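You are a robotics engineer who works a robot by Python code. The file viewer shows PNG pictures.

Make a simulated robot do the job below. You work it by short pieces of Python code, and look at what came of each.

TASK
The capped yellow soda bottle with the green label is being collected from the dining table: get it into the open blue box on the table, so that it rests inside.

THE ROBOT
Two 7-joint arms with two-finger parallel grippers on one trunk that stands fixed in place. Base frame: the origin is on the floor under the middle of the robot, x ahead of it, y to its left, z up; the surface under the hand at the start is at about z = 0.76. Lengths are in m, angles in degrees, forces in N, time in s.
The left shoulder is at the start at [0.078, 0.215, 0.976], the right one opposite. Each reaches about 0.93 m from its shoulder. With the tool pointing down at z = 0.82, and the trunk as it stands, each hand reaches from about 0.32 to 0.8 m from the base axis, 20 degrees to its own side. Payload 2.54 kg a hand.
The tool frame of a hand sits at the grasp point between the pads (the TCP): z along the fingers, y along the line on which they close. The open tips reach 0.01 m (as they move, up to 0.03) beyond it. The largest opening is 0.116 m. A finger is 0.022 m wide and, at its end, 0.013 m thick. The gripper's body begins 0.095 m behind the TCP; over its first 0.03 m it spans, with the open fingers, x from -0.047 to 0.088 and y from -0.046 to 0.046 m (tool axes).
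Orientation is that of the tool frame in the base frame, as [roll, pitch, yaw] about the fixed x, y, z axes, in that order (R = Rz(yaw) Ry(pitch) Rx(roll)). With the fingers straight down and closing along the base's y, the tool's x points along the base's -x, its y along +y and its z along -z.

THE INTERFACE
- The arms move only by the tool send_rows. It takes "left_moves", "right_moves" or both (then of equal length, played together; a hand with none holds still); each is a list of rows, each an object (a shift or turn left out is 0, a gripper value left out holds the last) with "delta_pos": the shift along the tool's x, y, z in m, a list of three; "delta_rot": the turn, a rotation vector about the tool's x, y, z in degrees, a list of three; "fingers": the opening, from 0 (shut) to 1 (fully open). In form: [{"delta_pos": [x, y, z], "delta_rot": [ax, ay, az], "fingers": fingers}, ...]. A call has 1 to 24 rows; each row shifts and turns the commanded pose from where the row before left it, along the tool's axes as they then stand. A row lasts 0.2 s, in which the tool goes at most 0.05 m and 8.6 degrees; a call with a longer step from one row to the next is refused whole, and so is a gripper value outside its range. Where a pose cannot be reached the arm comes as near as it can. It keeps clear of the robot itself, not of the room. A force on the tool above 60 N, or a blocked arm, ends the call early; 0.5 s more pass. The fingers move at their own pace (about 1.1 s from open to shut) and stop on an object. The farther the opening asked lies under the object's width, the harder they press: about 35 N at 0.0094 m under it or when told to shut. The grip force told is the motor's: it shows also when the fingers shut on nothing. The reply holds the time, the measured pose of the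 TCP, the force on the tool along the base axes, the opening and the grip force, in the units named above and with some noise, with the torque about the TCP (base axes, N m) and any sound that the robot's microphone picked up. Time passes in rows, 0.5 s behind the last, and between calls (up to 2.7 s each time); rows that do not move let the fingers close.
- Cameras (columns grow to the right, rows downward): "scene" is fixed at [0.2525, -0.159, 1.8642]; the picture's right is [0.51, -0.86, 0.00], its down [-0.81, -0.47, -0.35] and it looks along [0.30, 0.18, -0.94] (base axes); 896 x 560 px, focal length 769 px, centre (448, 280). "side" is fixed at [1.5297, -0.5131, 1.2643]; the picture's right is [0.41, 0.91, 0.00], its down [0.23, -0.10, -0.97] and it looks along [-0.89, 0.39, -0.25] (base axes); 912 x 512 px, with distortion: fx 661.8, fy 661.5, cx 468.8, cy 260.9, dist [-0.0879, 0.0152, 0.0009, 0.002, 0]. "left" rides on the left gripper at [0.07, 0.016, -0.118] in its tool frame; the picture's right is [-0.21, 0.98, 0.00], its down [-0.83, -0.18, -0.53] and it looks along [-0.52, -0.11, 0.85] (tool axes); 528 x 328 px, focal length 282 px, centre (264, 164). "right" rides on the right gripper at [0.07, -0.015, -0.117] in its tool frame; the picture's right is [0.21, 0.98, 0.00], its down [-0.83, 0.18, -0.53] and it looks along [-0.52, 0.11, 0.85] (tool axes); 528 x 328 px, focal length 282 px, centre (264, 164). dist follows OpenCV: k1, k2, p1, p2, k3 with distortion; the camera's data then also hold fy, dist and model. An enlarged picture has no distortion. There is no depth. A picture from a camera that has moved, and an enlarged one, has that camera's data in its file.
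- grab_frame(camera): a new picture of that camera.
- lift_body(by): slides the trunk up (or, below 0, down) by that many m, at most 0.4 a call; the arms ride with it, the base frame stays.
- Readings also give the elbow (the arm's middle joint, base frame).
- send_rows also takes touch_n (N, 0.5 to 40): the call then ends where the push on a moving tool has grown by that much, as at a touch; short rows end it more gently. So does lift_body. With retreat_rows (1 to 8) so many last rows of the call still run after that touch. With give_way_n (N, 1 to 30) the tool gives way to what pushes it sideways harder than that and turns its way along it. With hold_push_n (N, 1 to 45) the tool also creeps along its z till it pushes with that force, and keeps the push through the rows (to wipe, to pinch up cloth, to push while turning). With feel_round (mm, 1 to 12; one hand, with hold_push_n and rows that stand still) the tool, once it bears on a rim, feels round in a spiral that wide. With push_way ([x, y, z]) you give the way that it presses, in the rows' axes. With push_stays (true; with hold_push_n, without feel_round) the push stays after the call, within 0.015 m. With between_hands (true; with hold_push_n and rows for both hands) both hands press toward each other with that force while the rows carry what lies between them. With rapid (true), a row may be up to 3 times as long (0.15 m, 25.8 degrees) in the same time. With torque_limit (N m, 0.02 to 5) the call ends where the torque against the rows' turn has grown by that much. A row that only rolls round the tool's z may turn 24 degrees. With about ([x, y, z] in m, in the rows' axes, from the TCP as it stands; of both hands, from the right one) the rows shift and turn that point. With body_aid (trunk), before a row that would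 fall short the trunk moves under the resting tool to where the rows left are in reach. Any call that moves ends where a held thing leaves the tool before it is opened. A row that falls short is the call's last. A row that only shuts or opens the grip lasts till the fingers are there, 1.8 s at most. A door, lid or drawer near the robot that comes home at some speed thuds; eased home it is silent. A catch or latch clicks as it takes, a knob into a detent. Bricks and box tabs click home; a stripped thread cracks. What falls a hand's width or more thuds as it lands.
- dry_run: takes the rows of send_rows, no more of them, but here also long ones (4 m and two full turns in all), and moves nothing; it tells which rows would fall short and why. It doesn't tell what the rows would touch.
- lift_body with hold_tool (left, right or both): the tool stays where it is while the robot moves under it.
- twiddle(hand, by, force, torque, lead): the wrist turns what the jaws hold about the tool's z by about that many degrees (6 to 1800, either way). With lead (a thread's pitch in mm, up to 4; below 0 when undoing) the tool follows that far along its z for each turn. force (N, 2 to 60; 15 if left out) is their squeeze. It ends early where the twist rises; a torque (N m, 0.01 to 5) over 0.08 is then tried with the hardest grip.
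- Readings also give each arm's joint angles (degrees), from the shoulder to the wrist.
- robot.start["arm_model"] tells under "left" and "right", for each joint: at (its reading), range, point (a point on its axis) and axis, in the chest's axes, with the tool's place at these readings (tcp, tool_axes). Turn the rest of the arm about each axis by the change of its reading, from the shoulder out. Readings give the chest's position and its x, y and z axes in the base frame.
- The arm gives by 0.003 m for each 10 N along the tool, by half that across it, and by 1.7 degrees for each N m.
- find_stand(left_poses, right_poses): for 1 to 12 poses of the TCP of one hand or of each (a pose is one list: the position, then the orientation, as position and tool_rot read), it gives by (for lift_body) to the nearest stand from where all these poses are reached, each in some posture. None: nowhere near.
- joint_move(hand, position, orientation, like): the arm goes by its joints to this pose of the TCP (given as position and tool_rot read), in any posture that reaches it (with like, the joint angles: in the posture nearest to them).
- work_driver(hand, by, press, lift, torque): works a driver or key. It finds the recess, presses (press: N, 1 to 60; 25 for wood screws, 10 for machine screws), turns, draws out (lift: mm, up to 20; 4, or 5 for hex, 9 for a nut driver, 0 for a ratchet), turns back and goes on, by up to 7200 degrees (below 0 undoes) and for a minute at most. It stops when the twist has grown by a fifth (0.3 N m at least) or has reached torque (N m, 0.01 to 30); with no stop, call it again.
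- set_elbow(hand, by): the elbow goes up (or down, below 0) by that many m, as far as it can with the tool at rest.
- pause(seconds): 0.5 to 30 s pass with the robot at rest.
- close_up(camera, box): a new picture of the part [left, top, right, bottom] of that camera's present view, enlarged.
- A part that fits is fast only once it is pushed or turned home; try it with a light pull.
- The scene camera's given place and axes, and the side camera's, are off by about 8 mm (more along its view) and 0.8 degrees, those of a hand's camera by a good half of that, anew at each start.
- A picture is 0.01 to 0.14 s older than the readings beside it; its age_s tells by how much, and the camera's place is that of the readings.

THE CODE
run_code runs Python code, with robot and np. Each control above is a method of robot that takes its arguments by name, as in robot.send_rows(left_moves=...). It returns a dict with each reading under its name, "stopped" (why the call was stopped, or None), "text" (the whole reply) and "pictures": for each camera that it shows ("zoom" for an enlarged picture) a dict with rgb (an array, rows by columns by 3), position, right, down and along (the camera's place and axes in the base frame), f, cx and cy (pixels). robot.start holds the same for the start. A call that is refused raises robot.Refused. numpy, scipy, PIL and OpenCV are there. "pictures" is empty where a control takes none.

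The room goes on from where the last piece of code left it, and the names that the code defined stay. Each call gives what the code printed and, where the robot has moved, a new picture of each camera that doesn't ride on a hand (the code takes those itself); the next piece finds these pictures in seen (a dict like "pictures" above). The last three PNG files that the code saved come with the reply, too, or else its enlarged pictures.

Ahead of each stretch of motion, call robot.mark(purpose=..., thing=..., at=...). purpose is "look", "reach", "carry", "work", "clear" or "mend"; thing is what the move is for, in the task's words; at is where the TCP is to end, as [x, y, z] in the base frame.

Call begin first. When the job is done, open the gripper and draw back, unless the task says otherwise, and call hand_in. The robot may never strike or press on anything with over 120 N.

Request:
begin()

```text
The code runs in /workdir/runs/start0.
clock: 0.0
left_position: [0.4503, 0.1678, 1.1055]
left_tool_rot: [-179.9, 0.0, 179.9]
left_contact_force: [-0.1, 0.0, -0.1]
left_torque: [-0.03, 0.05, 0.04]
left_finger_gap: 0.1158
left_finger_force: 0.1
left_joint angles: [136.7, 38.1, -93.5, 88.1, 128.2, -115.2, 57.7]
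left_elbow: [0.2766, 0.4168, 1.1846]
right_position: [0.4364, -0.204, 1.1768]
right_tool_rot: [179.9, 0.0, 180.0]
right_contact_force: [-0.8, 0.0, -0.2]
right_torque: [-0.02, -0.02, 0.02]
right_finger_gap: 0.1159
right_finger_force: 0.1
right_joint angles: [157.8, 33.4, -118.7, 77.5, -39.5, 115.2, -138.8]
right_elbow: [0.1991, -0.3907, 1.2487]
trunk travel left (down, up): [-0.213, 0.076]
chest position: [0.049, 0.0005, 0.976]
chest axes: [[1.0, 0.0, 0.0], [0.0, 1.0, 0.0], [0.0, 0.0, 1.0]]
at 0 s; pictures: scene, side
```

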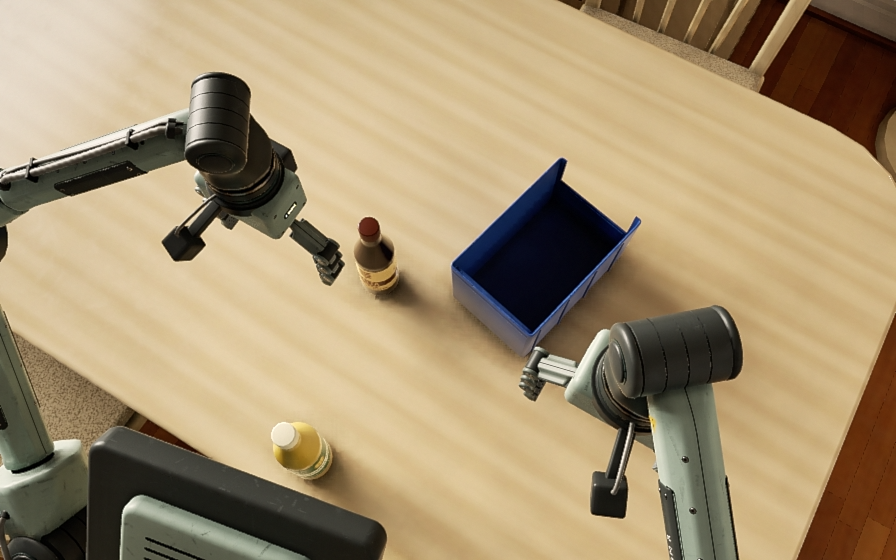

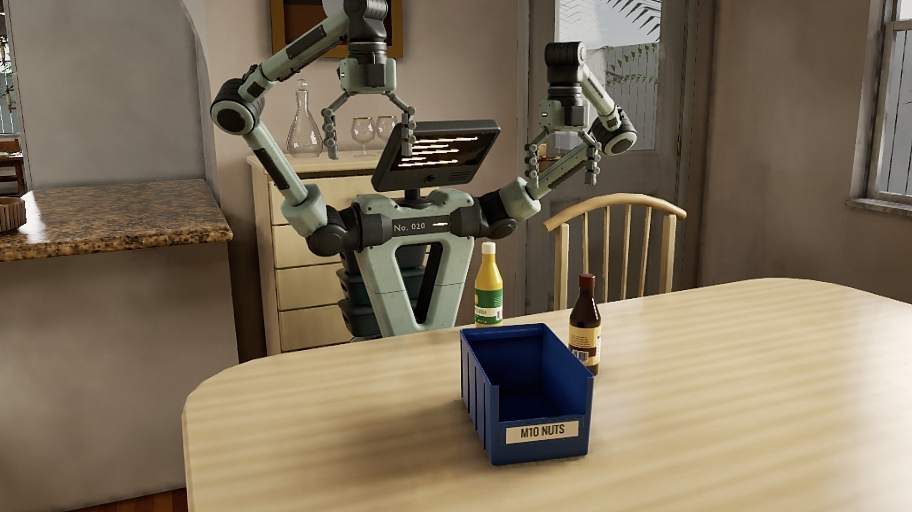

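```python
from PIL import Image
S=robot.start
print(S.keys())
for k,v in S['pictures'].items():
    print(k,{a:b for a,b in v.items() if a!='rgb'})
print(S['arm_model'])
z1=robot.close_up(camera='scene',box=[250,400,370,500])
z2=robot.close_up(camera='side',box=[440,230,560,350])
z3=robot.close_up(camera='scene',box=[430,140,670,370])
for z in (z1,z2,z3):
    print({a:(b if a!='rgb' else b.shape) for a,b in z['pictures']['zoom'].items()})
```

```text
dict_keys(['stopped', 'text', 'clock', 'left_position', 'left_tool_rot', 'left_contact_force', 'left_torque', 'left_finger_gap', 'left_finger_force', 'left_joint angles', 'left_elbow', 'right_position', 'right_tool_rot', 'right_contact_force', 'right_torque', 'right_finger_gap', 'right_finger_force', 'right_joint angles', 'right_elbow', 'trunk travel left (down, up)', 'chest position', 'chest axes', 'pictures', 'arm_model'])
scene {'position': array([ 0.2525, -0.159 ,  1.8642]), 'right': array([ 0.5064, -0.8623,  0.    ]), 'down': array([-0.8073, -0.474 , -0.3515]), 'along': array([ 0.3031,  0.178 , -0.9362]), 'f': 769.3, 'cx': 448.0, 'cy': 280.0, 'age_s': 0.061}
right {'position': array([ 0.3654, -0.2198,  1.2935]), 'right': array([-2.143e-01,  9.768e-01, -6.000e-04]), 'down': array([0.827 , 0.1818, 0.532 ]), 'along': array([ 0.5198,  0.1135, -0.8467]), 'f': 282.2, 'cx': 264.0, 'cy': 164.0, 'age_s': 0.038}
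left {'position': array([0.3801, 0.1837, 1.2227]), 'right': array([2.148e-01, 9.767e-01, 3.000e-04]), 'down': array([ 0.8258, -0.1818,  0.534 ]), 'along': array([ 0.5215, -0.1144, -0.8455]), 'f': 282.2, 'cx': 264.0, 'cy': 164.0, 'age_s': 0.048}
side {'position': array([ 1.5297, -0.5131,  1.2643]), 'right': array([0.4066, 0.9136, 0.    ]), 'down': array([ 0.2259, -0.1005, -0.9689]), 'along': array([-0.8852,  0.394 , -0.2473]), 'f': 661.8, 'cx': 468.8, 'cy': 260.9, 'fy': 661.5, 'dist': array([-0.0879,  0.0152,  0.0009,  0.002 ,  0.    ]), 'model': 'radial', 'age_s': 0.076}
{'left': {'at': [136.71, 38.1, -93.48, 88.08, 128.17, -115.17, 57.68], 'range': [[-66.0, 170.0], [-23.0, 147.0], [-147.0, 147.0], [2.0, 144.0], [-164.0, 164.0], [-115.0, 115.0], [-172.0, 172.0]], 'point': [[0.03, 0.1506, 0.0], [0.03, 0.215, 0.0], [0.0867, 0.2798, 0.0601], [0.2282, 0.4153, 0.2086], [0.2913, 0.345, 0.2661], [0.4033, 0.1682, 0.3645], [0.4033, 0.1682, 0.3095]], 'axis': [[0.0, -1.0, 0.0], [-0.7279, 0.0, 0.6857], [-0.5396, -0.6171, -0.5728], [0.7009, 0.0478, -0.7117], [-0.4843, 0.7644, -0.4257], [-0.8448, -0.5351, 0.0003], [0.0001, 0.0006, 1.0]], 'slides': [False, False, False, False, False, False, False], 'tcp': [0.4033, 0.1681, 0.1295], 'tool_axes': [[-1.0, -0.0005, 0.0001], [-0.0005, 1.0, -0.0006], [-0.0001, -0.0006, -1.0]]}, 'right': {'at': [157.75, 33.36, -118.72, 77.5, -39.52, 115.16, -138.78], 'range': [[-66.0, 170.0], [-23.0, 147.0], [-147.0, 147.0], [2.0, 144.0], [-164.0, 164.0], [-115.0, 115.0], [-172.0, 172.0]], 'point': [[0.03, -0.1506, 0.0], [0.03, -0.215, 0.0], [0.0632, -0.2727, 0.0812], [0.1532, -0.3928, 0.2758], [0.2308, -0.3419, 0.3361], [0.3882, -0.2041, 0.4345], [0.3882, -0.204, 0.3795]], 'axis': [[0.0, -1.0, 0.0], [0.9256, 0.0, -0.3786], [0.3162, -0.5499, 0.773], [-0.7117,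 0.4013, 0.5766], [0.6809, 0.596, 0.4255], [-0.659, 0.7521, 0.001], [-0.0003, 0.001, -1.0]], 'slides': [False, False, False, False, False, False, False], 'tcp': [0.3881, -0.2038, 0.1995], 'tool_axes': [[-1.0, 0.0, 0.0003], [0.0, 1.0, 0.001], [-0.0003, 0.001, -1.0]]}}
{'position': array([ 0.2525, -0.159 ,  1.8642]), 'right': array([ 0.5064, -0.8623,  0.    ]), 'down': array([-0.8073, -0.474 , -0.3515]), 'along': array([ 0.3031,  0.178 , -0.9362]), 'f': 4308.0, 'cx': 1220.8, 'cy': -672.0, 'age_s': 0.061, 'rgb': (560, 896, 3)}
{'position': array([ 1.5297, -0.5131,  1.2643]), 'right': array([0.4066, 0.9136, 0.    ]), 'down': array([ 0.2259, -0.1005, -0.9689]), 'along': array([-0.8852,  0.394 , -0.2473]), 'f': 2825.3, 'cx': 322.4, 'cy': 132.2, 'age_s': 0.076, 'rgb': (514, 912, 3)}
{'position': array([ 0.2525, -0.159 ,  1.8642]), 'right': array([ 0.5064, -0.8623,  0.    ]), 'down': array([-0.8073, -0.474 , -0.3515]), 'along': array([ 0.3031,  0.178 , -0.9362]), 'f': 1873.1, 'cx': 199.7, 'cy': 340.9, 'age_s': 0.061, 'rgb': (560, 896, 3)}
at 0 s; pictures: 002_zoom.png, 003_zoom.png, 004_zoom.png
```

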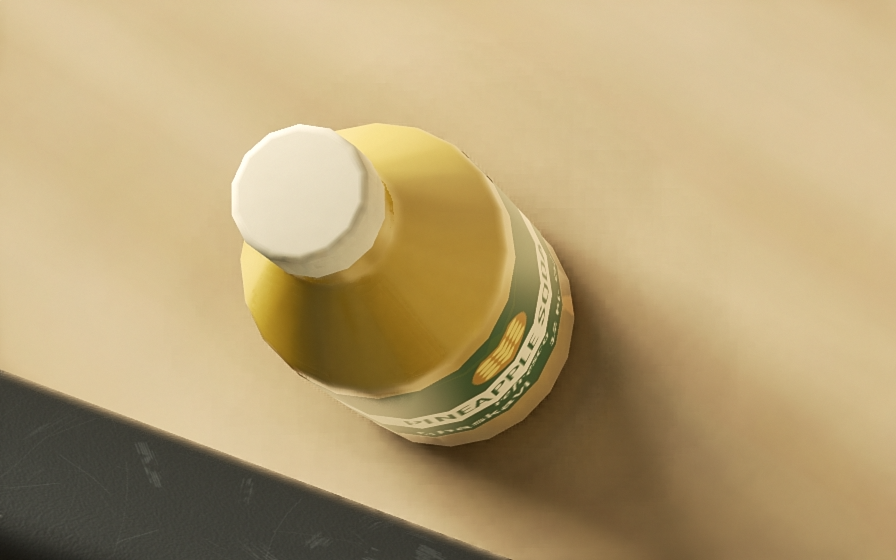

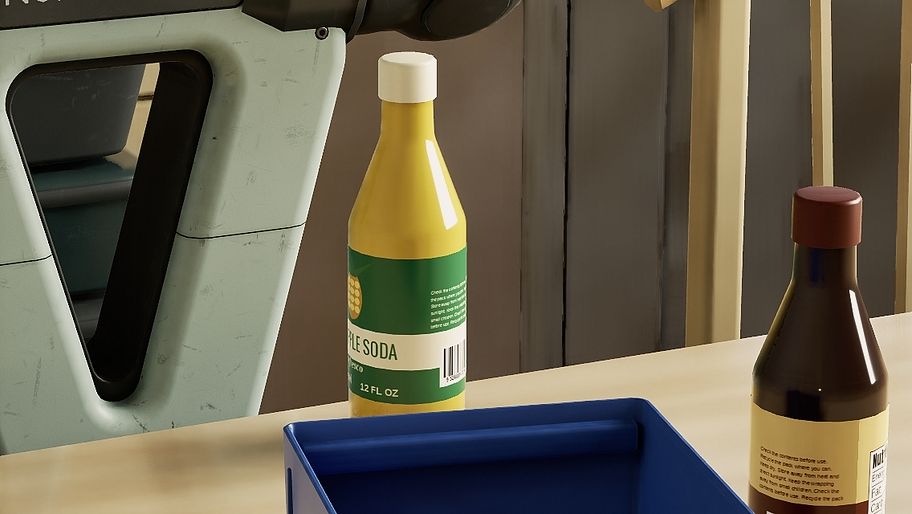

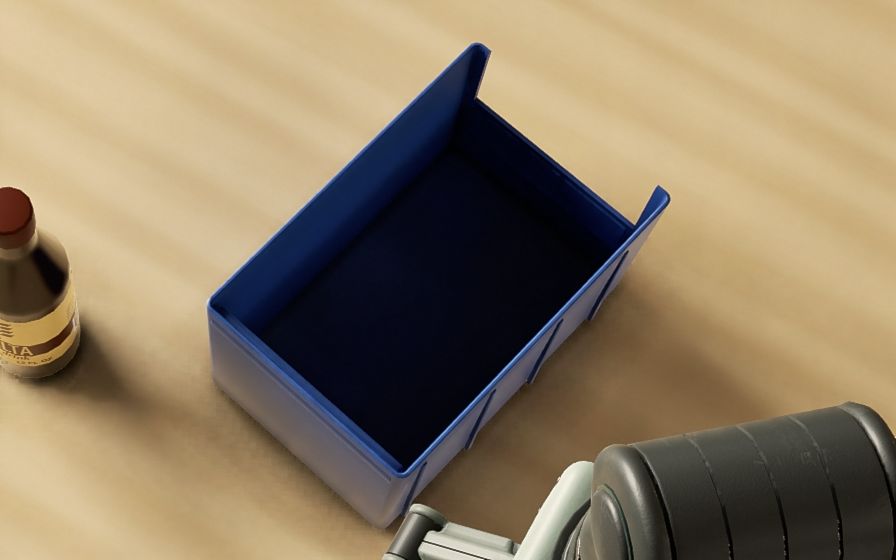

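```python
z4=robot.close_up(camera='side',box=[430,290,630,480])
L0=robot.grab_frame(camera='left')['pictures']['left']
R0=robot.grab_frame(camera='right')['pictures']['right']
Image.fromarray(z4['pictures']['zoom']['rgb']).save('z4.png')
Image.fromarray(L0['rgb']).resize((1056,656),Image.LANCZOS).save('L0.png')
Image.fromarray(R0['rgb']).resize((1056,656),Image.LANCZOS).save('R0.png')
```

```text
at 0 s; pictures: z4.png, L0.png, R0.png
```

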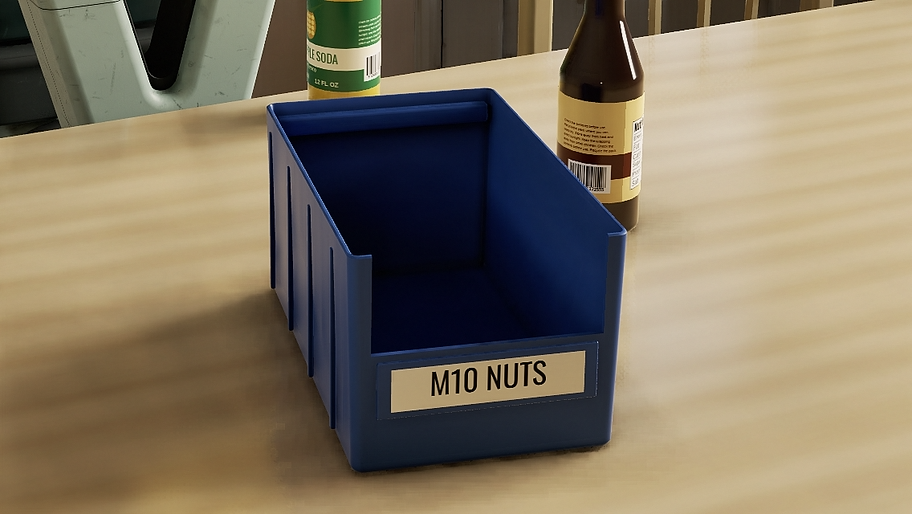

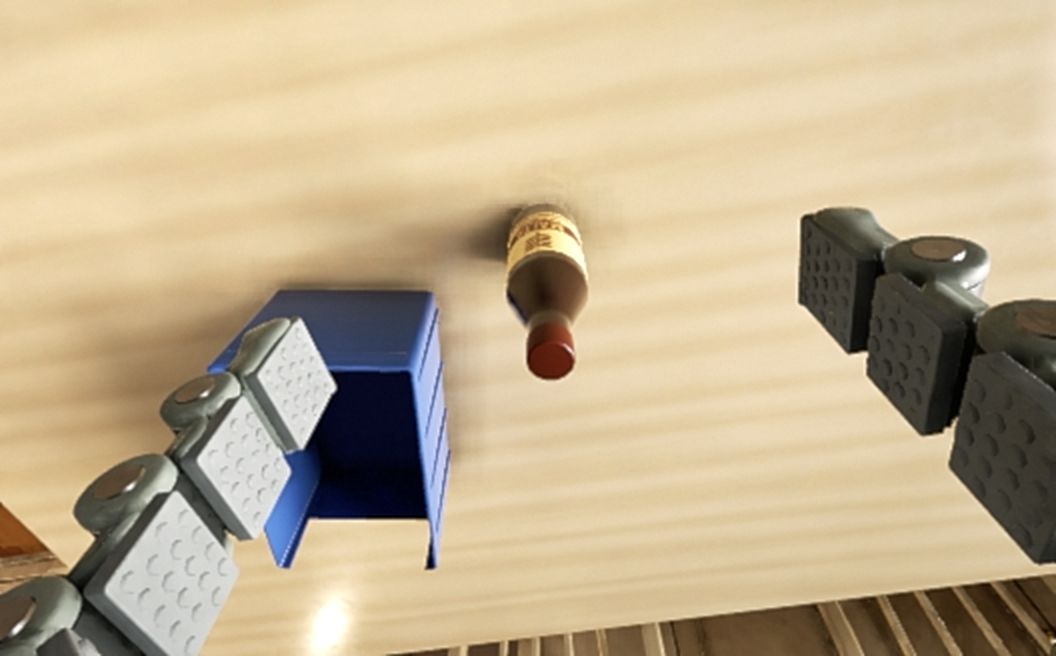

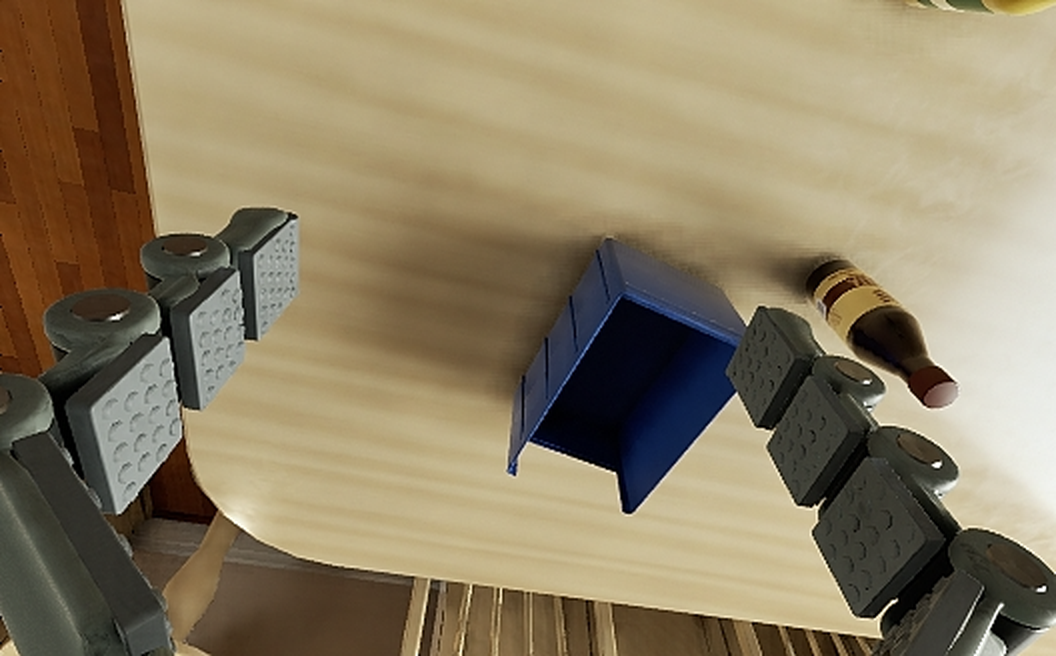

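```python
def ray(c,u,v):
    d=c['along']+c['right']*(u-c['cx'])/c['f']+c['down']*(v-c['cy'])/c.get('fy',c['f'])
    return np.array(c['position']),d/np.linalg.norm(d)
def tri(rs):
    A=np.zeros((3,3));b=np.zeros(3)
    for p,d in rs:
        M=np.eye(3)-np.outer(d,d);A+=M;b+=M@p
    x=np.linalg.solve(A,b)
    return x,[round(float(np.linalg.norm(np.cross(x-p,d))),4) for p,d in rs]
def onz(r,z):
    p,d=r;return p+d*(z-p[2])/d[2]
def proj(c,x):
    r=np.array(x)-c['position'];w=r@c['along']
    return np.array([c['cx']+c['f']*(r@c['right'])/w,c['cy']+c.get('fy',c['f'])*(r@c['down'])/w])
np.set_printoptions(precision=4,suppress=True)
Z1,Z2,Z3,Z4=[z['pictures']['zoom'] for z in (z1,z2,z3,z4)]
SC=S['pictures']['scene']
print('cap top',tri([ray(Z1,298,191),ray(Z2,407.5,57)]))
print('brown cap',tri([ray(SC,369,227),ray(Z2,828,193),ray(L0,551/2,360/2),ray(R0,941/2,394/2)]))
print('brown cap hand',tri([ray(L0,551/2,360/2),ray(R0,941/2,394/2)]))
print('brown cap fix',tri([ray(SC,369,227),ray(Z2,828,193)]))
print('box near right',tri([ray(Z3,403,477),ray(Z4,269,105)]), tri([ray(Z3,403,477),ray(Z4,269,105),ray(R0,624/2,292/2)]))
print('box near left',tri([ray(Z3,209,302),ray(Z4,490,89)]),tri([ray(Z3,209,302),ray(Z4,490,89),ray(L0,413/2,370/2)]))
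print('box far left',tri([ray(Z3,477,43),ray(Z4,625,232)]),tri([ray(L0,435/2,568/2),ray(R0,630/2,513/2)]))
print('box far right',tri([ray(Z3,669,198),ray(Z4,352,258)]),tri([ray(L0,279/2,567/2),ray(R0,508/2,472/2)]))
print('box bottom near right',tri([ray(Z3,386,528),ray(R0,608/2,238/2)]),onz(ray(Z3,386,528),.76))
print('box bottom far r/l',onz(ray(Z4,356,472),.76),onz(ray(Z4,610,443),.76))
print('bottle base',onz(ray(Z1,455,327),.76))
```

```text
cap top (array([0.2832, 0.0862, 0.9498]), [0.0021, 0.0021])
brown cap (array([0.5674, 0.15  , 0.9468]), [0.0093, 0.0024, 0.0085, 0.0037])
brown cap hand (array([0.5705, 0.1551, 0.9489]), [0.0028, 0.0028])
brown cap fix (array([0.5644, 0.1467, 0.9428]), [0.0036, 0.0036])
box near right (array([ 0.562, -0.103,  0.876]), [0.005, 0.005]) (array([ 0.5638, -0.1004,  0.8788]), [0.0085, 0.0024, 0.0072])
box near left (array([0.5968, 0.0393, 0.8772]), [0.0035, 0.0035]) (array([0.6017, 0.0407, 0.8791]), [0.0082, 0.0007, 0.0085])
box far left (array([ 0.8225, -0.0135,  0.8793]), [0.0054, 0.0054]) (array([ 0.8265, -0.0062,  0.8873]), [0.0046, 0.0046])
box far right (array([ 0.7884, -0.1557,  0.8777]), [0.0059, 0.0059]) (array([ 0.7901, -0.1477,  0.8903]), [0.0042, 0.0042])
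box bottom near right (array([ 0.5397, -0.1115,  0.8403]), [0.0004, 0.0004]) [ 0.5627 -0.108   0.76  ]
box bottom far r/l [ 0.7957 -0.1493  0.76  ] [ 0.8257 -0.0125  0.76  ]
bottle base [0.2806 0.0812 0.76  ]
at 0 s; pictures: none, as the robot has not moved
```

```python
from scipy.spatial.transform import Rotation as Ro, Slerp
def Rof(rpy): return Ro.from_euler('xyz',rpy,degrees=True).as_matrix()
def rpy(R): return Ro.from_matrix(R).as_euler('xyz',degrees=True)
def rows_from(p0,R0_,poses,fing=None):
    out=[];p=np.array(p0,float);R=R0_
    for i,(q,Q) in enumerate(poses):
        r={'delta_pos':(R.T@(np.array(q)-p)).tolist(),'delta_rot':Ro.from_matrix(R.T@Q).as_rotvec(degrees=True).tolist()}
        if fing is not None: r['fingers']=float(fing[i] if hasattr(fing,'__len__') else fing)
        out.append(r);p=np.array(q,float);R=Q
    return out
def Rside(head,tilt):
    h,t=np.radians([head,tilt])
    z=np.array([np.cos(h)*np.cos(t),np.sin(h)*np.cos(t),-np.sin(t)])
    x=np.array([np.cos(h)*np.sin(t),np.sin(h)*np.sin(t),np.cos(t)])
    return np.c_[x,np.cross(z,x),z]
pS=np.array(S['right_position']);RS=Rof(S['right_tool_rot'])
B=np.array([0.284,0.087,0.842])
for head in (80,90,100,110):
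  for tilt in (0,10):
    Rg=Rside(head,tilt);Rp=Rside(-13.2,90-tilt) if False else None
    # bottle axis (cap) in tool frame -> toward the robot along the box
    Rp=Rside(180-13.2,90+tilt)
    poses=[(B-0.11*Rg[:,2],Rg),(B,Rg),(B+[0,0,.08],Rg),([0.71,-0.06,0.96],Rp),([0.71,-0.06,0.795],Rp)]
    r=robot.dry_run(right_moves=rows_from(pS,RS,poses))
    print(head,tilt,r['text'])
print(r.keys())
```

```text
80 0 right hand would fall short: row 1, 2, 3, 4 (row 1: joint 4 at its end (1 is at the shoulder); short by 0.09 m and 27.0 degrees; another posture of the arm reaches the last pose; with body_aid the robot looks for a place from which the rows are in reach)
80 10 right hand would fall short: row 1, 2, 3, 4 (row 1: joint 4 at its end (1 is at the shoulder); short by 0.089 m and 26.0 degrees; another posture of the arm reaches the last pose; with body_aid the robot looks for a place from which the rows are in reach)
90 0 right hand would fall short: row 1, 2, 3 (row 1: joint 4 at its end (1 is at the shoulder); short by 0.008 m and 3.0 degrees; another posture of the arm reaches the last pose; with body_aid the robot looks for a place from which the rows are in reach)
90 10 right hand would fall short: row 1, 2, 3 (row 1: joint 4 at its end (1 is at the shoulder); short by 0.041 m and 12.0 degrees; another posture of the arm reaches the last pose; with body_aid the robot looks for a place from which the rows are in reach)
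100 0 every row is in reach
100 10 every row is in reach
110 0 every row is in reach
110 10 every row is in reach
dict_keys(['stopped', 'text', 'every row is in reach', 'pictures'])
at 0 s; pictures: scene, side
```

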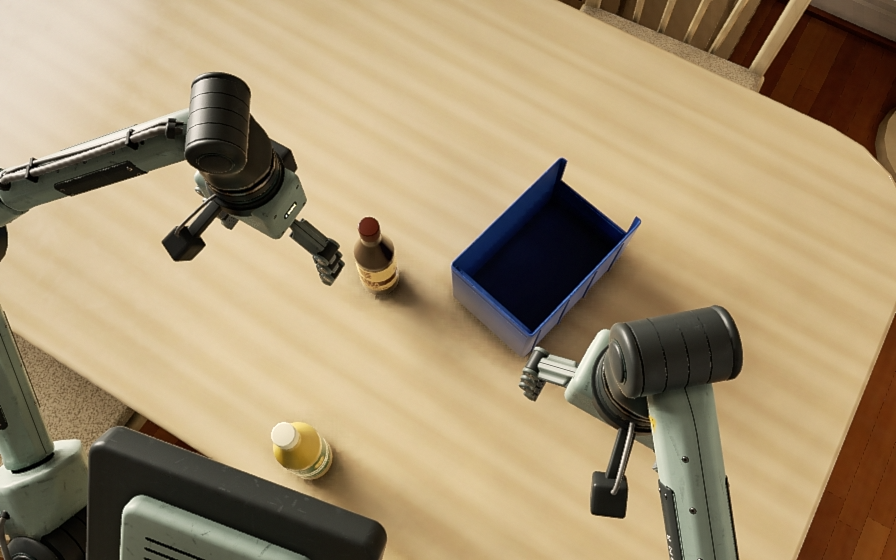

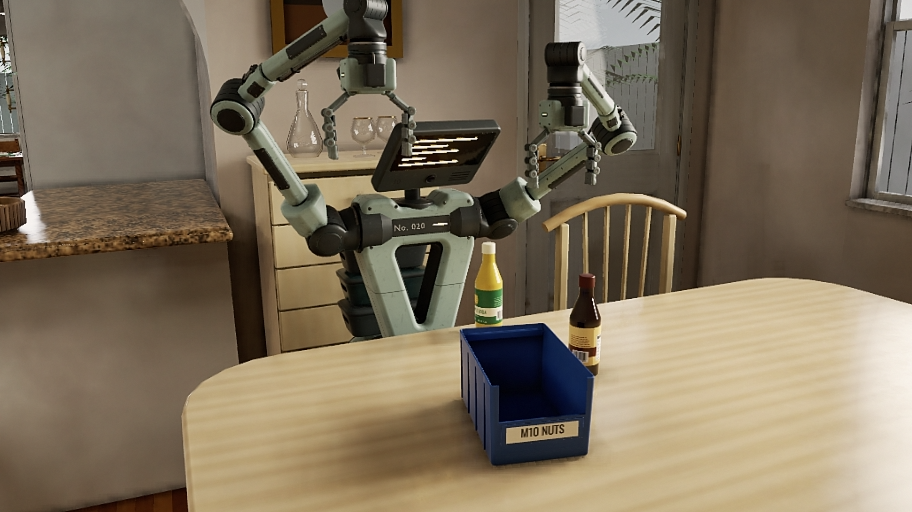

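```python
def tool_hit(c,u,v,p,R,y):
    o,d=ray(c,u,v);o=R.T@(o-p);d=R.T@d
    return o+d*(y-o[1])/d[1]
for uv in [(298,214),(298,293),(257,339),(252,255),(237,268),(244,343),(198,408)]:
    print(uv,tool_hit(R0,uv[0]/2,uv[1]/2,pS,RS,-0.058))
for h in (0,.02,.08,.09,.1,.11,.15,.168,.19):
    print(h,proj(Z2,[0.2832,0.088,.76+h]))
M=S['arm_model']['right'];ch=np.array(S['chest position'])
def fk(q):
    T=np.eye(4);pts=[];axs=[]
    for i in range(7):
        a=np.array(M['axis'][i]);p=np.array(M['point'][i])
        pts.append(T[:3,:3]@p+T[:3,3]+ch);axs.append(T[:3,:3]@a)
        R=Ro.from_rotvec(a*np.radians(q[i]-M['at'][i])).as_matrix()
        E=np.eye(4);E[:3,:3]=R;E[:3,3]=p-R@p;T=T@E
    return T[:3,:3]@np.array(M['tcp'])+T[:3,3]+ch,T[:3,:3]@np.array(M['tool_axes']).T,np.array(pts),np.array(axs)
from scipy.optimize import least_squares
lo,hi=np.array(M['range']).T
def ik(q0,p,R):
    q0=np.clip(q0,lo+.01,hi-.01)
    def f(q):
        a,b,_,_=fk(q)
        return np.r_[(a-p)*1000,Ro.from_matrix(b.T@R).as_rotvec(degrees=True)*5,(q-q0)*.05]
    s=least_squares(f,q0,bounds=(lo,hi));return s.x,np.abs(s.fun[:6]).max()
Rg=Rside(105,4)
pre=B-0.11*Rg[:,2]
def sm(t): return t*t*(3-2*t)
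def path(ctrl,Ra,Rb,n,r0=0,r1=1,ease=0.5):
    from math import comb
    sl=Slerp([0,1],Ro.from_matrix([Ra,Rb]));ctrl=np.array(ctrl,float);k=len(ctrl)-1;out=[]
    for i in range(1,n+1):
        t=i/n;t=(1-ease)*t+ease*sm(t)
        p=sum(comb(k,j)*t**j*(1-t)**(k-j)*ctrl[j] for j in range(k+1))
        out.append((p,sl(np.clip((t-r0)/(r1-r0),0,1)).as_matrix()))
    return out
P1=path([pS,[0.36,-0.12,0.90],pre],RS,Rg,19)
q=np.array(S['right_joint angles'])
for p,R in P1:
    q,e=ik(q,p,R);pts=fk(q)[2];print(p,q.round(0),round(e,1),'elbow',pts[3].round(2),'wrist',pts[5].round(2))
rows1=rows_from(pS,RS,P1,1.0)
print(max(np.linalg.norm(r['delta_pos']) for r in rows1),max(np.linalg.norm(r['delta_rot']) for r in rows1))
print(robot.dry_run(right_moves=rows1)['text'])
```

```text
(298, 214) [ 0.0132 -0.058   0.0085]
(298, 293) [-0.0083 -0.058   0.0086]
(257, 339) [-0.0056 -0.058  -0.0165]
(252, 255) [ 0.0146 -0.058  -0.0171]
(237, 268) [ 0.015  -0.058  -0.0236]
(244, 343) [-0.0025 -0.058  -0.0226]
(198, 408) [-0.0036 -0.058  -0.0413]
0 [404.0532 414.974 ]
0.02 [404.3298 378.4329]
0.08 [405.171 267.309]
0.09 [405.3129 248.5661]
0.1 [405.4553 229.7588]
0.11 [405.5981 210.8869]
0.15 [406.1745 134.7453]
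0.168 [406.4365 100.1364]
0.19 [406.7589  57.5415]
[ 0.4318 -0.1989  1.1602] [ 157.   35. -119.   80.  -37.  114. -136.] 0.0 elbow [ 0.2  -0.4   1.25] wrist [ 0.44 -0.21  1.39]
[ 0.4261 -0.1925  1.1402] [ 157.   36. -120.   84.  -35.  111. -132.] 0.0 elbow [ 0.2  -0.41  1.24] wrist [ 0.45 -0.21  1.37]
[ 0.4196 -0.1849  1.1174] [ 156.   38. -121.   87.  -32.  108. -128.] 0.0 elbow [ 0.21 -0.42  1.23] wrist [ 0.45 -0.21  1.35]
[ 0.4123 -0.1763  1.0929] [ 155.   40. -123.   91.  -29.  105. -124.] 0.0 elbow [ 0.21 -0.43  1.22] wrist [ 0.46 -0.22  1.32]
[ 0.4046 -0.1667  1.0672] [ 153.   42. -124.   95.  -26.  101. -120.] 0.0 elbow [ 0.21 -0.44  1.21] wrist [ 0.46 -0.22  1.29]
[ 0.3964 -0.1563  1.0413] [ 152.   45. -126.   99.  -23.   96. -117.] 0.0 elbow [ 0.21 -0.45  1.2 ] wrist [ 0.47 -0.23  1.25]
[ 0.3881 -0.1453  1.0156] [ 150.   47. -127.  103.  -21.   92. -114.] 0.0 elbow [ 0.22 -0.46  1.19] wrist [ 0.47 -0.23  1.22]
[ 0.3797 -0.1338  0.9909] [ 148.   49. -129.  107.  -19.   87. -111.] 0.0 elbow [ 0.22 -0.47  1.17] wrist [ 0.47 -0.24  1.18]
[ 0.3713 -0.1218  0.9676] [ 145.   52. -131.  111.  -17.   81. -110.] 0.0 elbow [ 0.22 -0.48  1.16] wrist [ 0.47 -0.25  1.14]
[ 0.3632 -0.1096  0.9461] [ 142.   54. -132.  114.  -14.   76. -109.] 0.0 elbow [ 0.22 -0.49  1.14] wrist [ 0.46 -0.25  1.1 ]
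[ 0.3553 -0.0974  0.9267] [ 139.   56. -134.  117.  -12.   71. -108.] 0.0 elbow [ 0.22 -0.5   1.12] wrist [ 0.46 -0.26  1.07]
[ 0.3478 -0.0853  0.9095] [ 136.   58. -135.  120.  -10.   66. -109.] 0.0 elbow [ 0.23 -0.5   1.11] wrist [ 0.45 -0.26  1.03]
[ 0.3409 -0.0735  0.8947] [ 132.   59. -136.  123.   -7.   61. -109.] 0.0 elbow [ 0.23 -0.51  1.09] wrist [ 0.44 -0.26  1.  ]
[ 0.3344 -0.0621  0.8822] [ 128.   61. -137.  125.   -4.   56. -111.] 0.0 elbow [ 0.23 -0.51  1.08] wrist [ 0.43 -0.26  0.97]
[ 0.3286 -0.0514  0.872 ] [ 124.   62. -137.  127.   -1.   52. -113.] 0.0 elbow [ 0.23 -0.52  1.06] wrist [ 0.42 -0.26  0.94]
[ 0.3235 -0.0415  0.8638] [ 120.   63. -136.  129.    2.   48. -116.] 0.0 elbow [ 0.24 -0.52  1.05] wrist [ 0.41 -0.26  0.91]
[ 0.319  -0.0327  0.8576] [ 115.   63. -135.  130.    6.   45. -119.] 0.0 elbow [ 0.24 -0.52  1.04] wrist [ 0.39 -0.25  0.89]
[ 0.3153 -0.0251  0.8529] [ 111.   64. -134.  131.    9.   43. -122.] 0.0 elbow [ 0.24 -0.52  1.02] wrist [ 0.38 -0.25  0.88]
[ 0.3124 -0.019   0.8497] [ 108.   64. -133.  132.   12.   41. -124.] 0.0 elbow [ 0.24 -0.52  1.01] wrist [ 0.37 -0.25  0.87]
0.02912508891320037 7.16818074322153
every row is in reach
at 0 s; pictures: scene, side
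```

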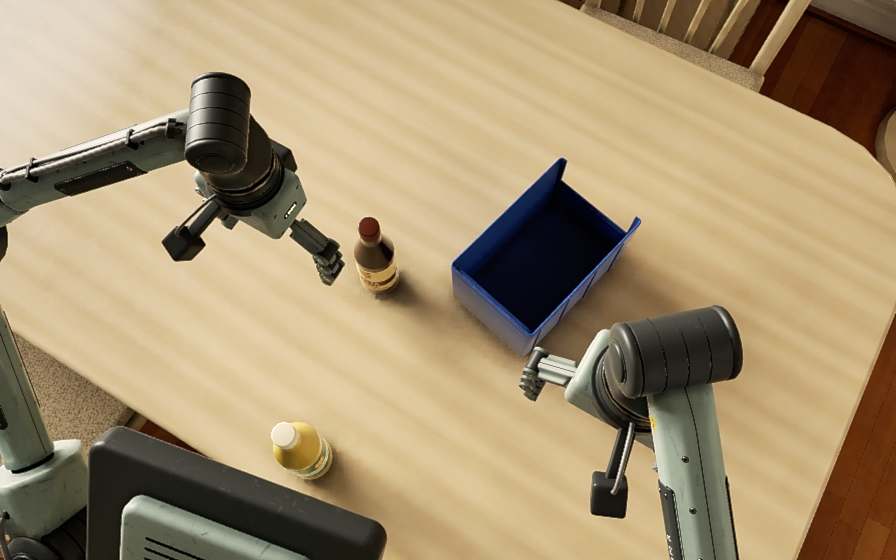

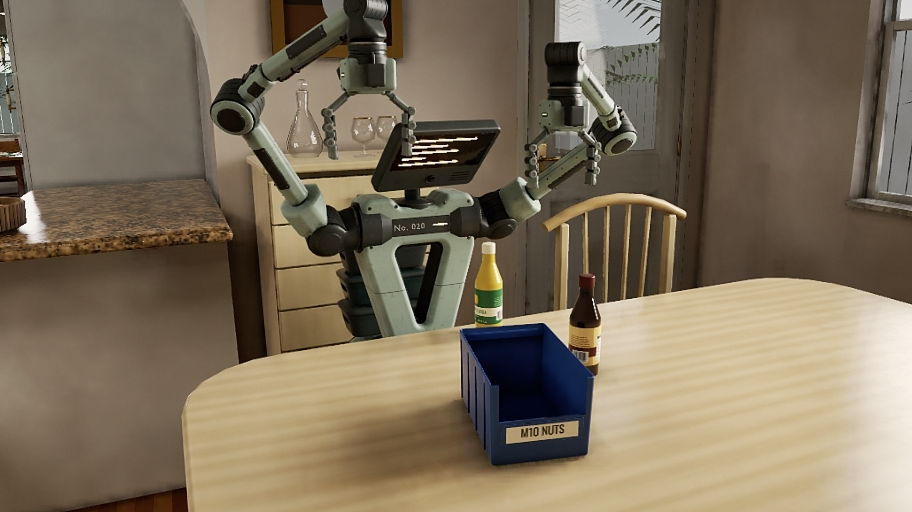

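```python
robot.mark(purpose='reach',thing='capped yellow soda bottle with the green label',at=pre.tolist())
r=robot.send_rows(right_moves=rows1);print(r['text'])
cmd=P1[-1]
R1=robot.grab_frame(camera='right')['pictures']['right']
Image.fromarray(R1['rgb']).resize((1056,656),Image.LANCZOS).save('R1.png')
```

```text
clock: 4.2
left_position: [0.4503, 0.1679, 1.1054]
left_tool_rot: [-179.9, 0.0, 179.9]
left_contact_force: [0.1, -0.4, 0.0]
left_torque: [-0.03, -0.02, 0.0]
left_finger_gap: 0.1158
left_finger_force: 0.1
left_joint angles: [136.7, 38.1, -93.5, 88.1, 128.1, -115.1, 57.7]
left_elbow: [0.2766, 0.4168, 1.1846]
right_position: [0.3098, -0.0196, 0.8473]
right_tool_rot: [-176.8, -85.8, 101.9]
right_contact_force: [-1.1, 0.8, -1.0]
right_torque: [0.01, 0.03, 0.0]
right_finger_gap: 0.1159
right_finger_force: 0.0
right_joint angles: [99.4, 66.7, -123.6, 132.3, 4.4, 40.4, -117.4]
right_elbow: [0.2318, -0.5287, 0.991]
right joints allow a turn about the tool's z of: [310.0, -120.0]
trunk travel left (down, up): [-0.213, 0.076]
chest position: [0.049, 0.0005, 0.9762]
chest axes: [[1.0, 0.0, 0.0], [0.0, 1.0, 0.0], [0.0, 0.0, 1.0]]
at 4 s; pictures: scene, side, R1.png
```

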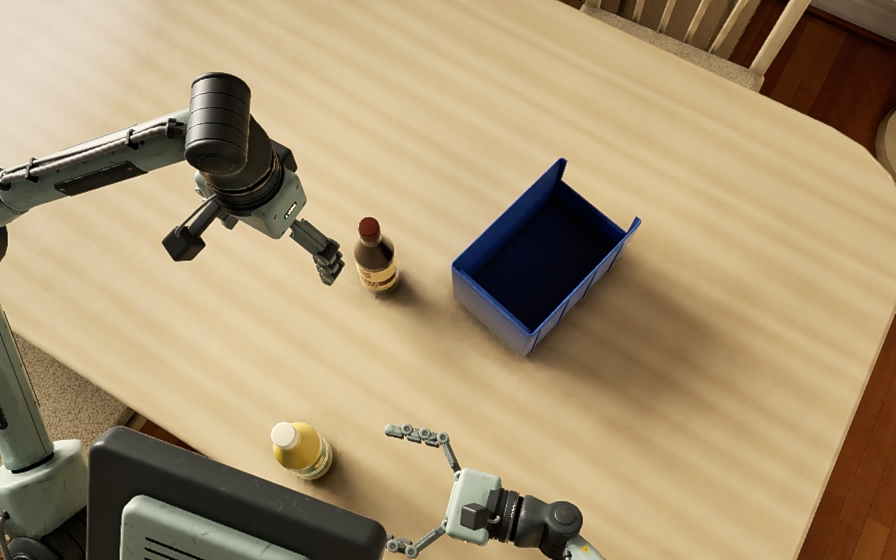

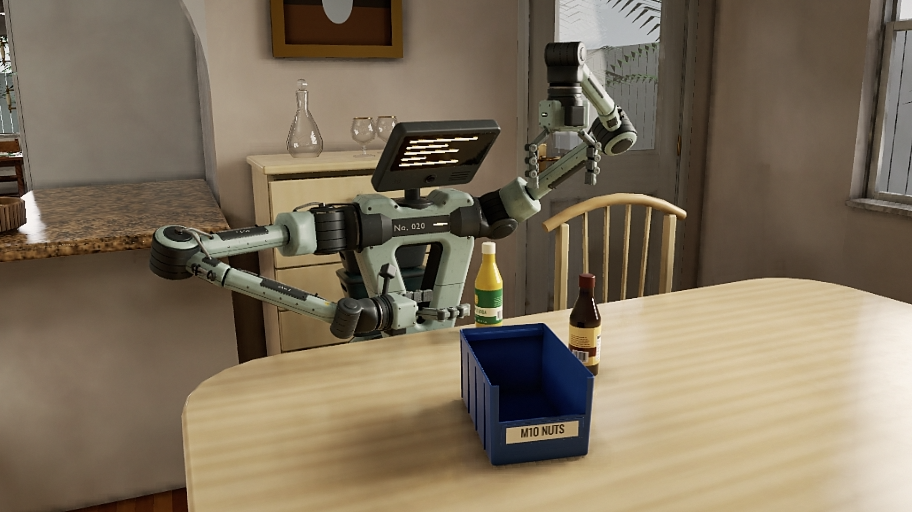

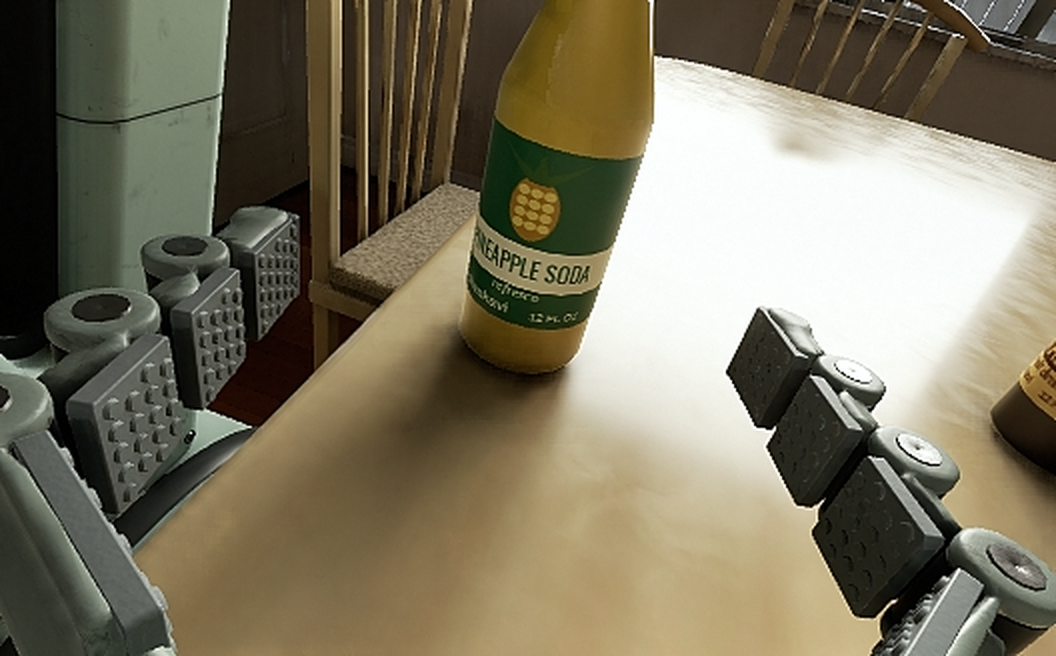

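```python
from PIL import ImageDraw
print({a:b for a,b in R1.items() if a!='rgb'})
def az(c,u,v):
    d=ray(c,u/2,v/2)[1];return np.degrees(np.arctan2(d[1],d[0]))
l=[az(R1,*p) for p in [(495,117),(476,225),(461,320)]];rr=[az(R1,*p) for p in [(643,156),(611,253),(583,340)]]
print(l,rr)
a=np.radians((np.mean(l)+np.mean(rr))/2);h=np.radians((np.mean(l)-np.mean(rr))/2)
for rad in (0.029,0.030,0.031):
    print(rad,R1['position'][:2]+rad/np.sin(h)*np.array([np.cos(a),np.sin(a)]))
for z in (.755,.76,.765): print(onz(ray(R1,518/2,373/2),z))
def overlay(c,polys,name,s=2):
    im=Image.fromarray(c['rgb']);im=im.resize((im.width*s,im.height*s),Image.LANCZOS);d=ImageDraw.Draw(im)
    for P in polys: d.line([tuple(proj(c,p)*s) for p in P],fill=(255,0,0),width=1)
    im.save(name)
def circ(x,y,z,r): return [[x+r*np.cos(t),y+r*np.sin(t),z] for t in np.linspace(0,2*np.pi,50)]
xy=R1['position'][:2]+.03/np.sin(h)*np.array([np.cos(a),np.sin(a)])
overlay(R1,[circ(*xy,z,.03) for z in (.76,.85,.865)],'o.png')
Z5=robot.close_up(camera='scene',box=[250,400,510,560])['pictures']['zoom']
pm=np.array(r['right_position']);Rm=Rof(r['right_tool_rot'])
overlay(Z5,[circ(*xy,z,.03) for z in (.76,.865)]+[[pm+Rm@np.array([0.011,y,z]) for z in (.01,-.07)] for y in (-.058,.058)],'o2.png',1)
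```

```text
{'position': array([ 0.3243, -0.1317,  0.9271]), 'right': array([0.9397, 0.2694, 0.2107]), 'down': array([ 0.327 , -0.5261, -0.7851]), 'along': array([-0.1007,  0.8066, -0.5825]), 'f': 282.2, 'cx': 264.0, 'cy': 164.0, 'age_s': 0.027}
[np.float64(105.71665238350337), np.float64(105.71317413306296), np.float64(105.49985606626063)] [np.float64(90.49807897946752), np.float64(90.37286854275479), np.float64(90.1516661232731)]
0.029 [0.294 0.084]
0.03 [0.293  0.0914]
0.031 [0.2919 0.0989]
[0.3001 0.0699 0.755 ]
[0.3008 0.064  0.76  ]
[0.3015 0.0581 0.765 ]
at 4 s; pictures: o.png, o2.png
```

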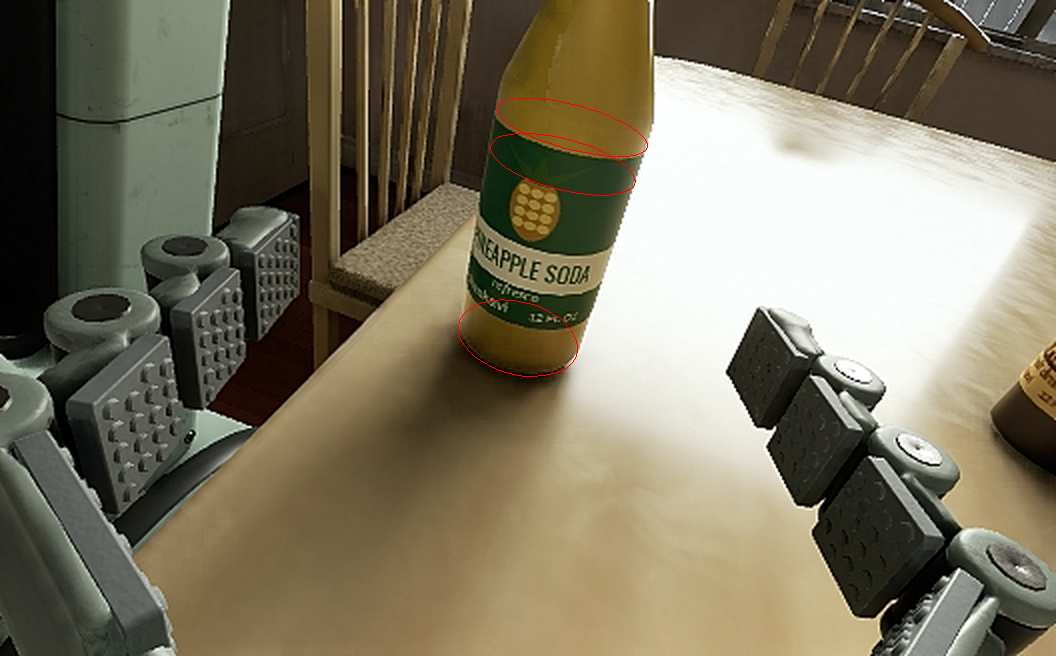

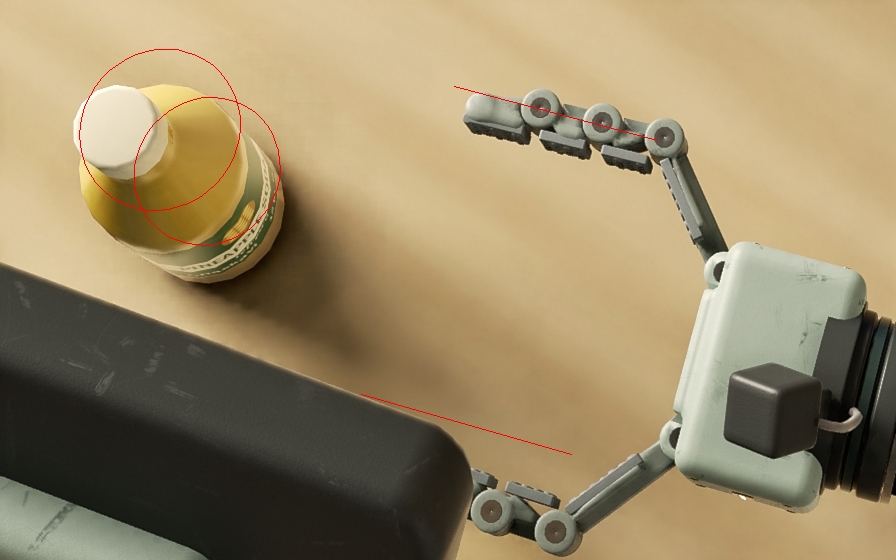

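```python
Bx=np.array([0.293,0.090,0.838])
G=Bx-0.008*Rg[:,2]
P2=path([pm,G-0.05*Rg[:,2],G],Rg,Rg,6,ease=.7)
rows2=rows_from(pm,Rg,P2,[1,1,1,.95,.88,.8])+[{'fingers':0.0}]
robot.mark(purpose='reach',thing='capped yellow soda bottle with the green label',at=G.tolist())
r=robot.send_rows(right_moves=rows2);print(r['text'])
R2=robot.grab_frame(camera='right')['pictures']['right']
Image.fromarray(R2['rgb']).resize((1056,656),Image.LANCZOS).save('R2.png')
Z6=robot.close_up(camera='scene',box=[240,390,440,520])['pictures']['zoom'];Image.fromarray(Z6['rgb']).save('Z6.png')
Z7=robot.close_up(camera='side',box=[400,230,560,350])['pictures']['zoom'];Image.fromarray(Z7['rgb']).save('Z7.png')
```

```text
clock: 7.1
left_position: [0.4502, 0.1678, 1.1055]
left_tool_rot: [-179.9, 0.0, 179.9]
left_contact_force: [0.2, 0.0, -0.1]
left_torque: [0.01, 0.02, -0.01]
left_finger_gap: 0.1158
left_finger_force: 0.1
left_joint angles: [136.6, 38.2, -93.5, 88.3, 128.1, -115.0, 57.8]
left_elbow: [0.274, 0.4171, 1.1851]
right_position: [0.2971, 0.083, 0.8391]
right_tool_rot: [177.8, -85.9, 107.3]
right_contact_force: [-0.5, 0.5, 0.1]
right_torque: [0.02, -0.09, 0.01]
right_finger_gap: 0.0565
right_finger_force: 33.7
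right_joint angles: [86.8, 49.1, -111.9, 133.0, 13.5, 21.4, -125.5]
right_elbow: [0.3207, -0.4681, 0.959]
right joints allow a turn about the tool's z of: [340.0, -120.0]
trunk travel left (down, up): [-0.213, 0.076]
chest position: [0.0487, 0.0001, 0.9772]
chest axes: [[1.0, 0.0, 0.0001], [0.0, 1.0, 0.0], [-0.0001, 0.0, 1.0]]
at 7 s; pictures: scene, side, R2.png, Z6.png, Z7.png
```

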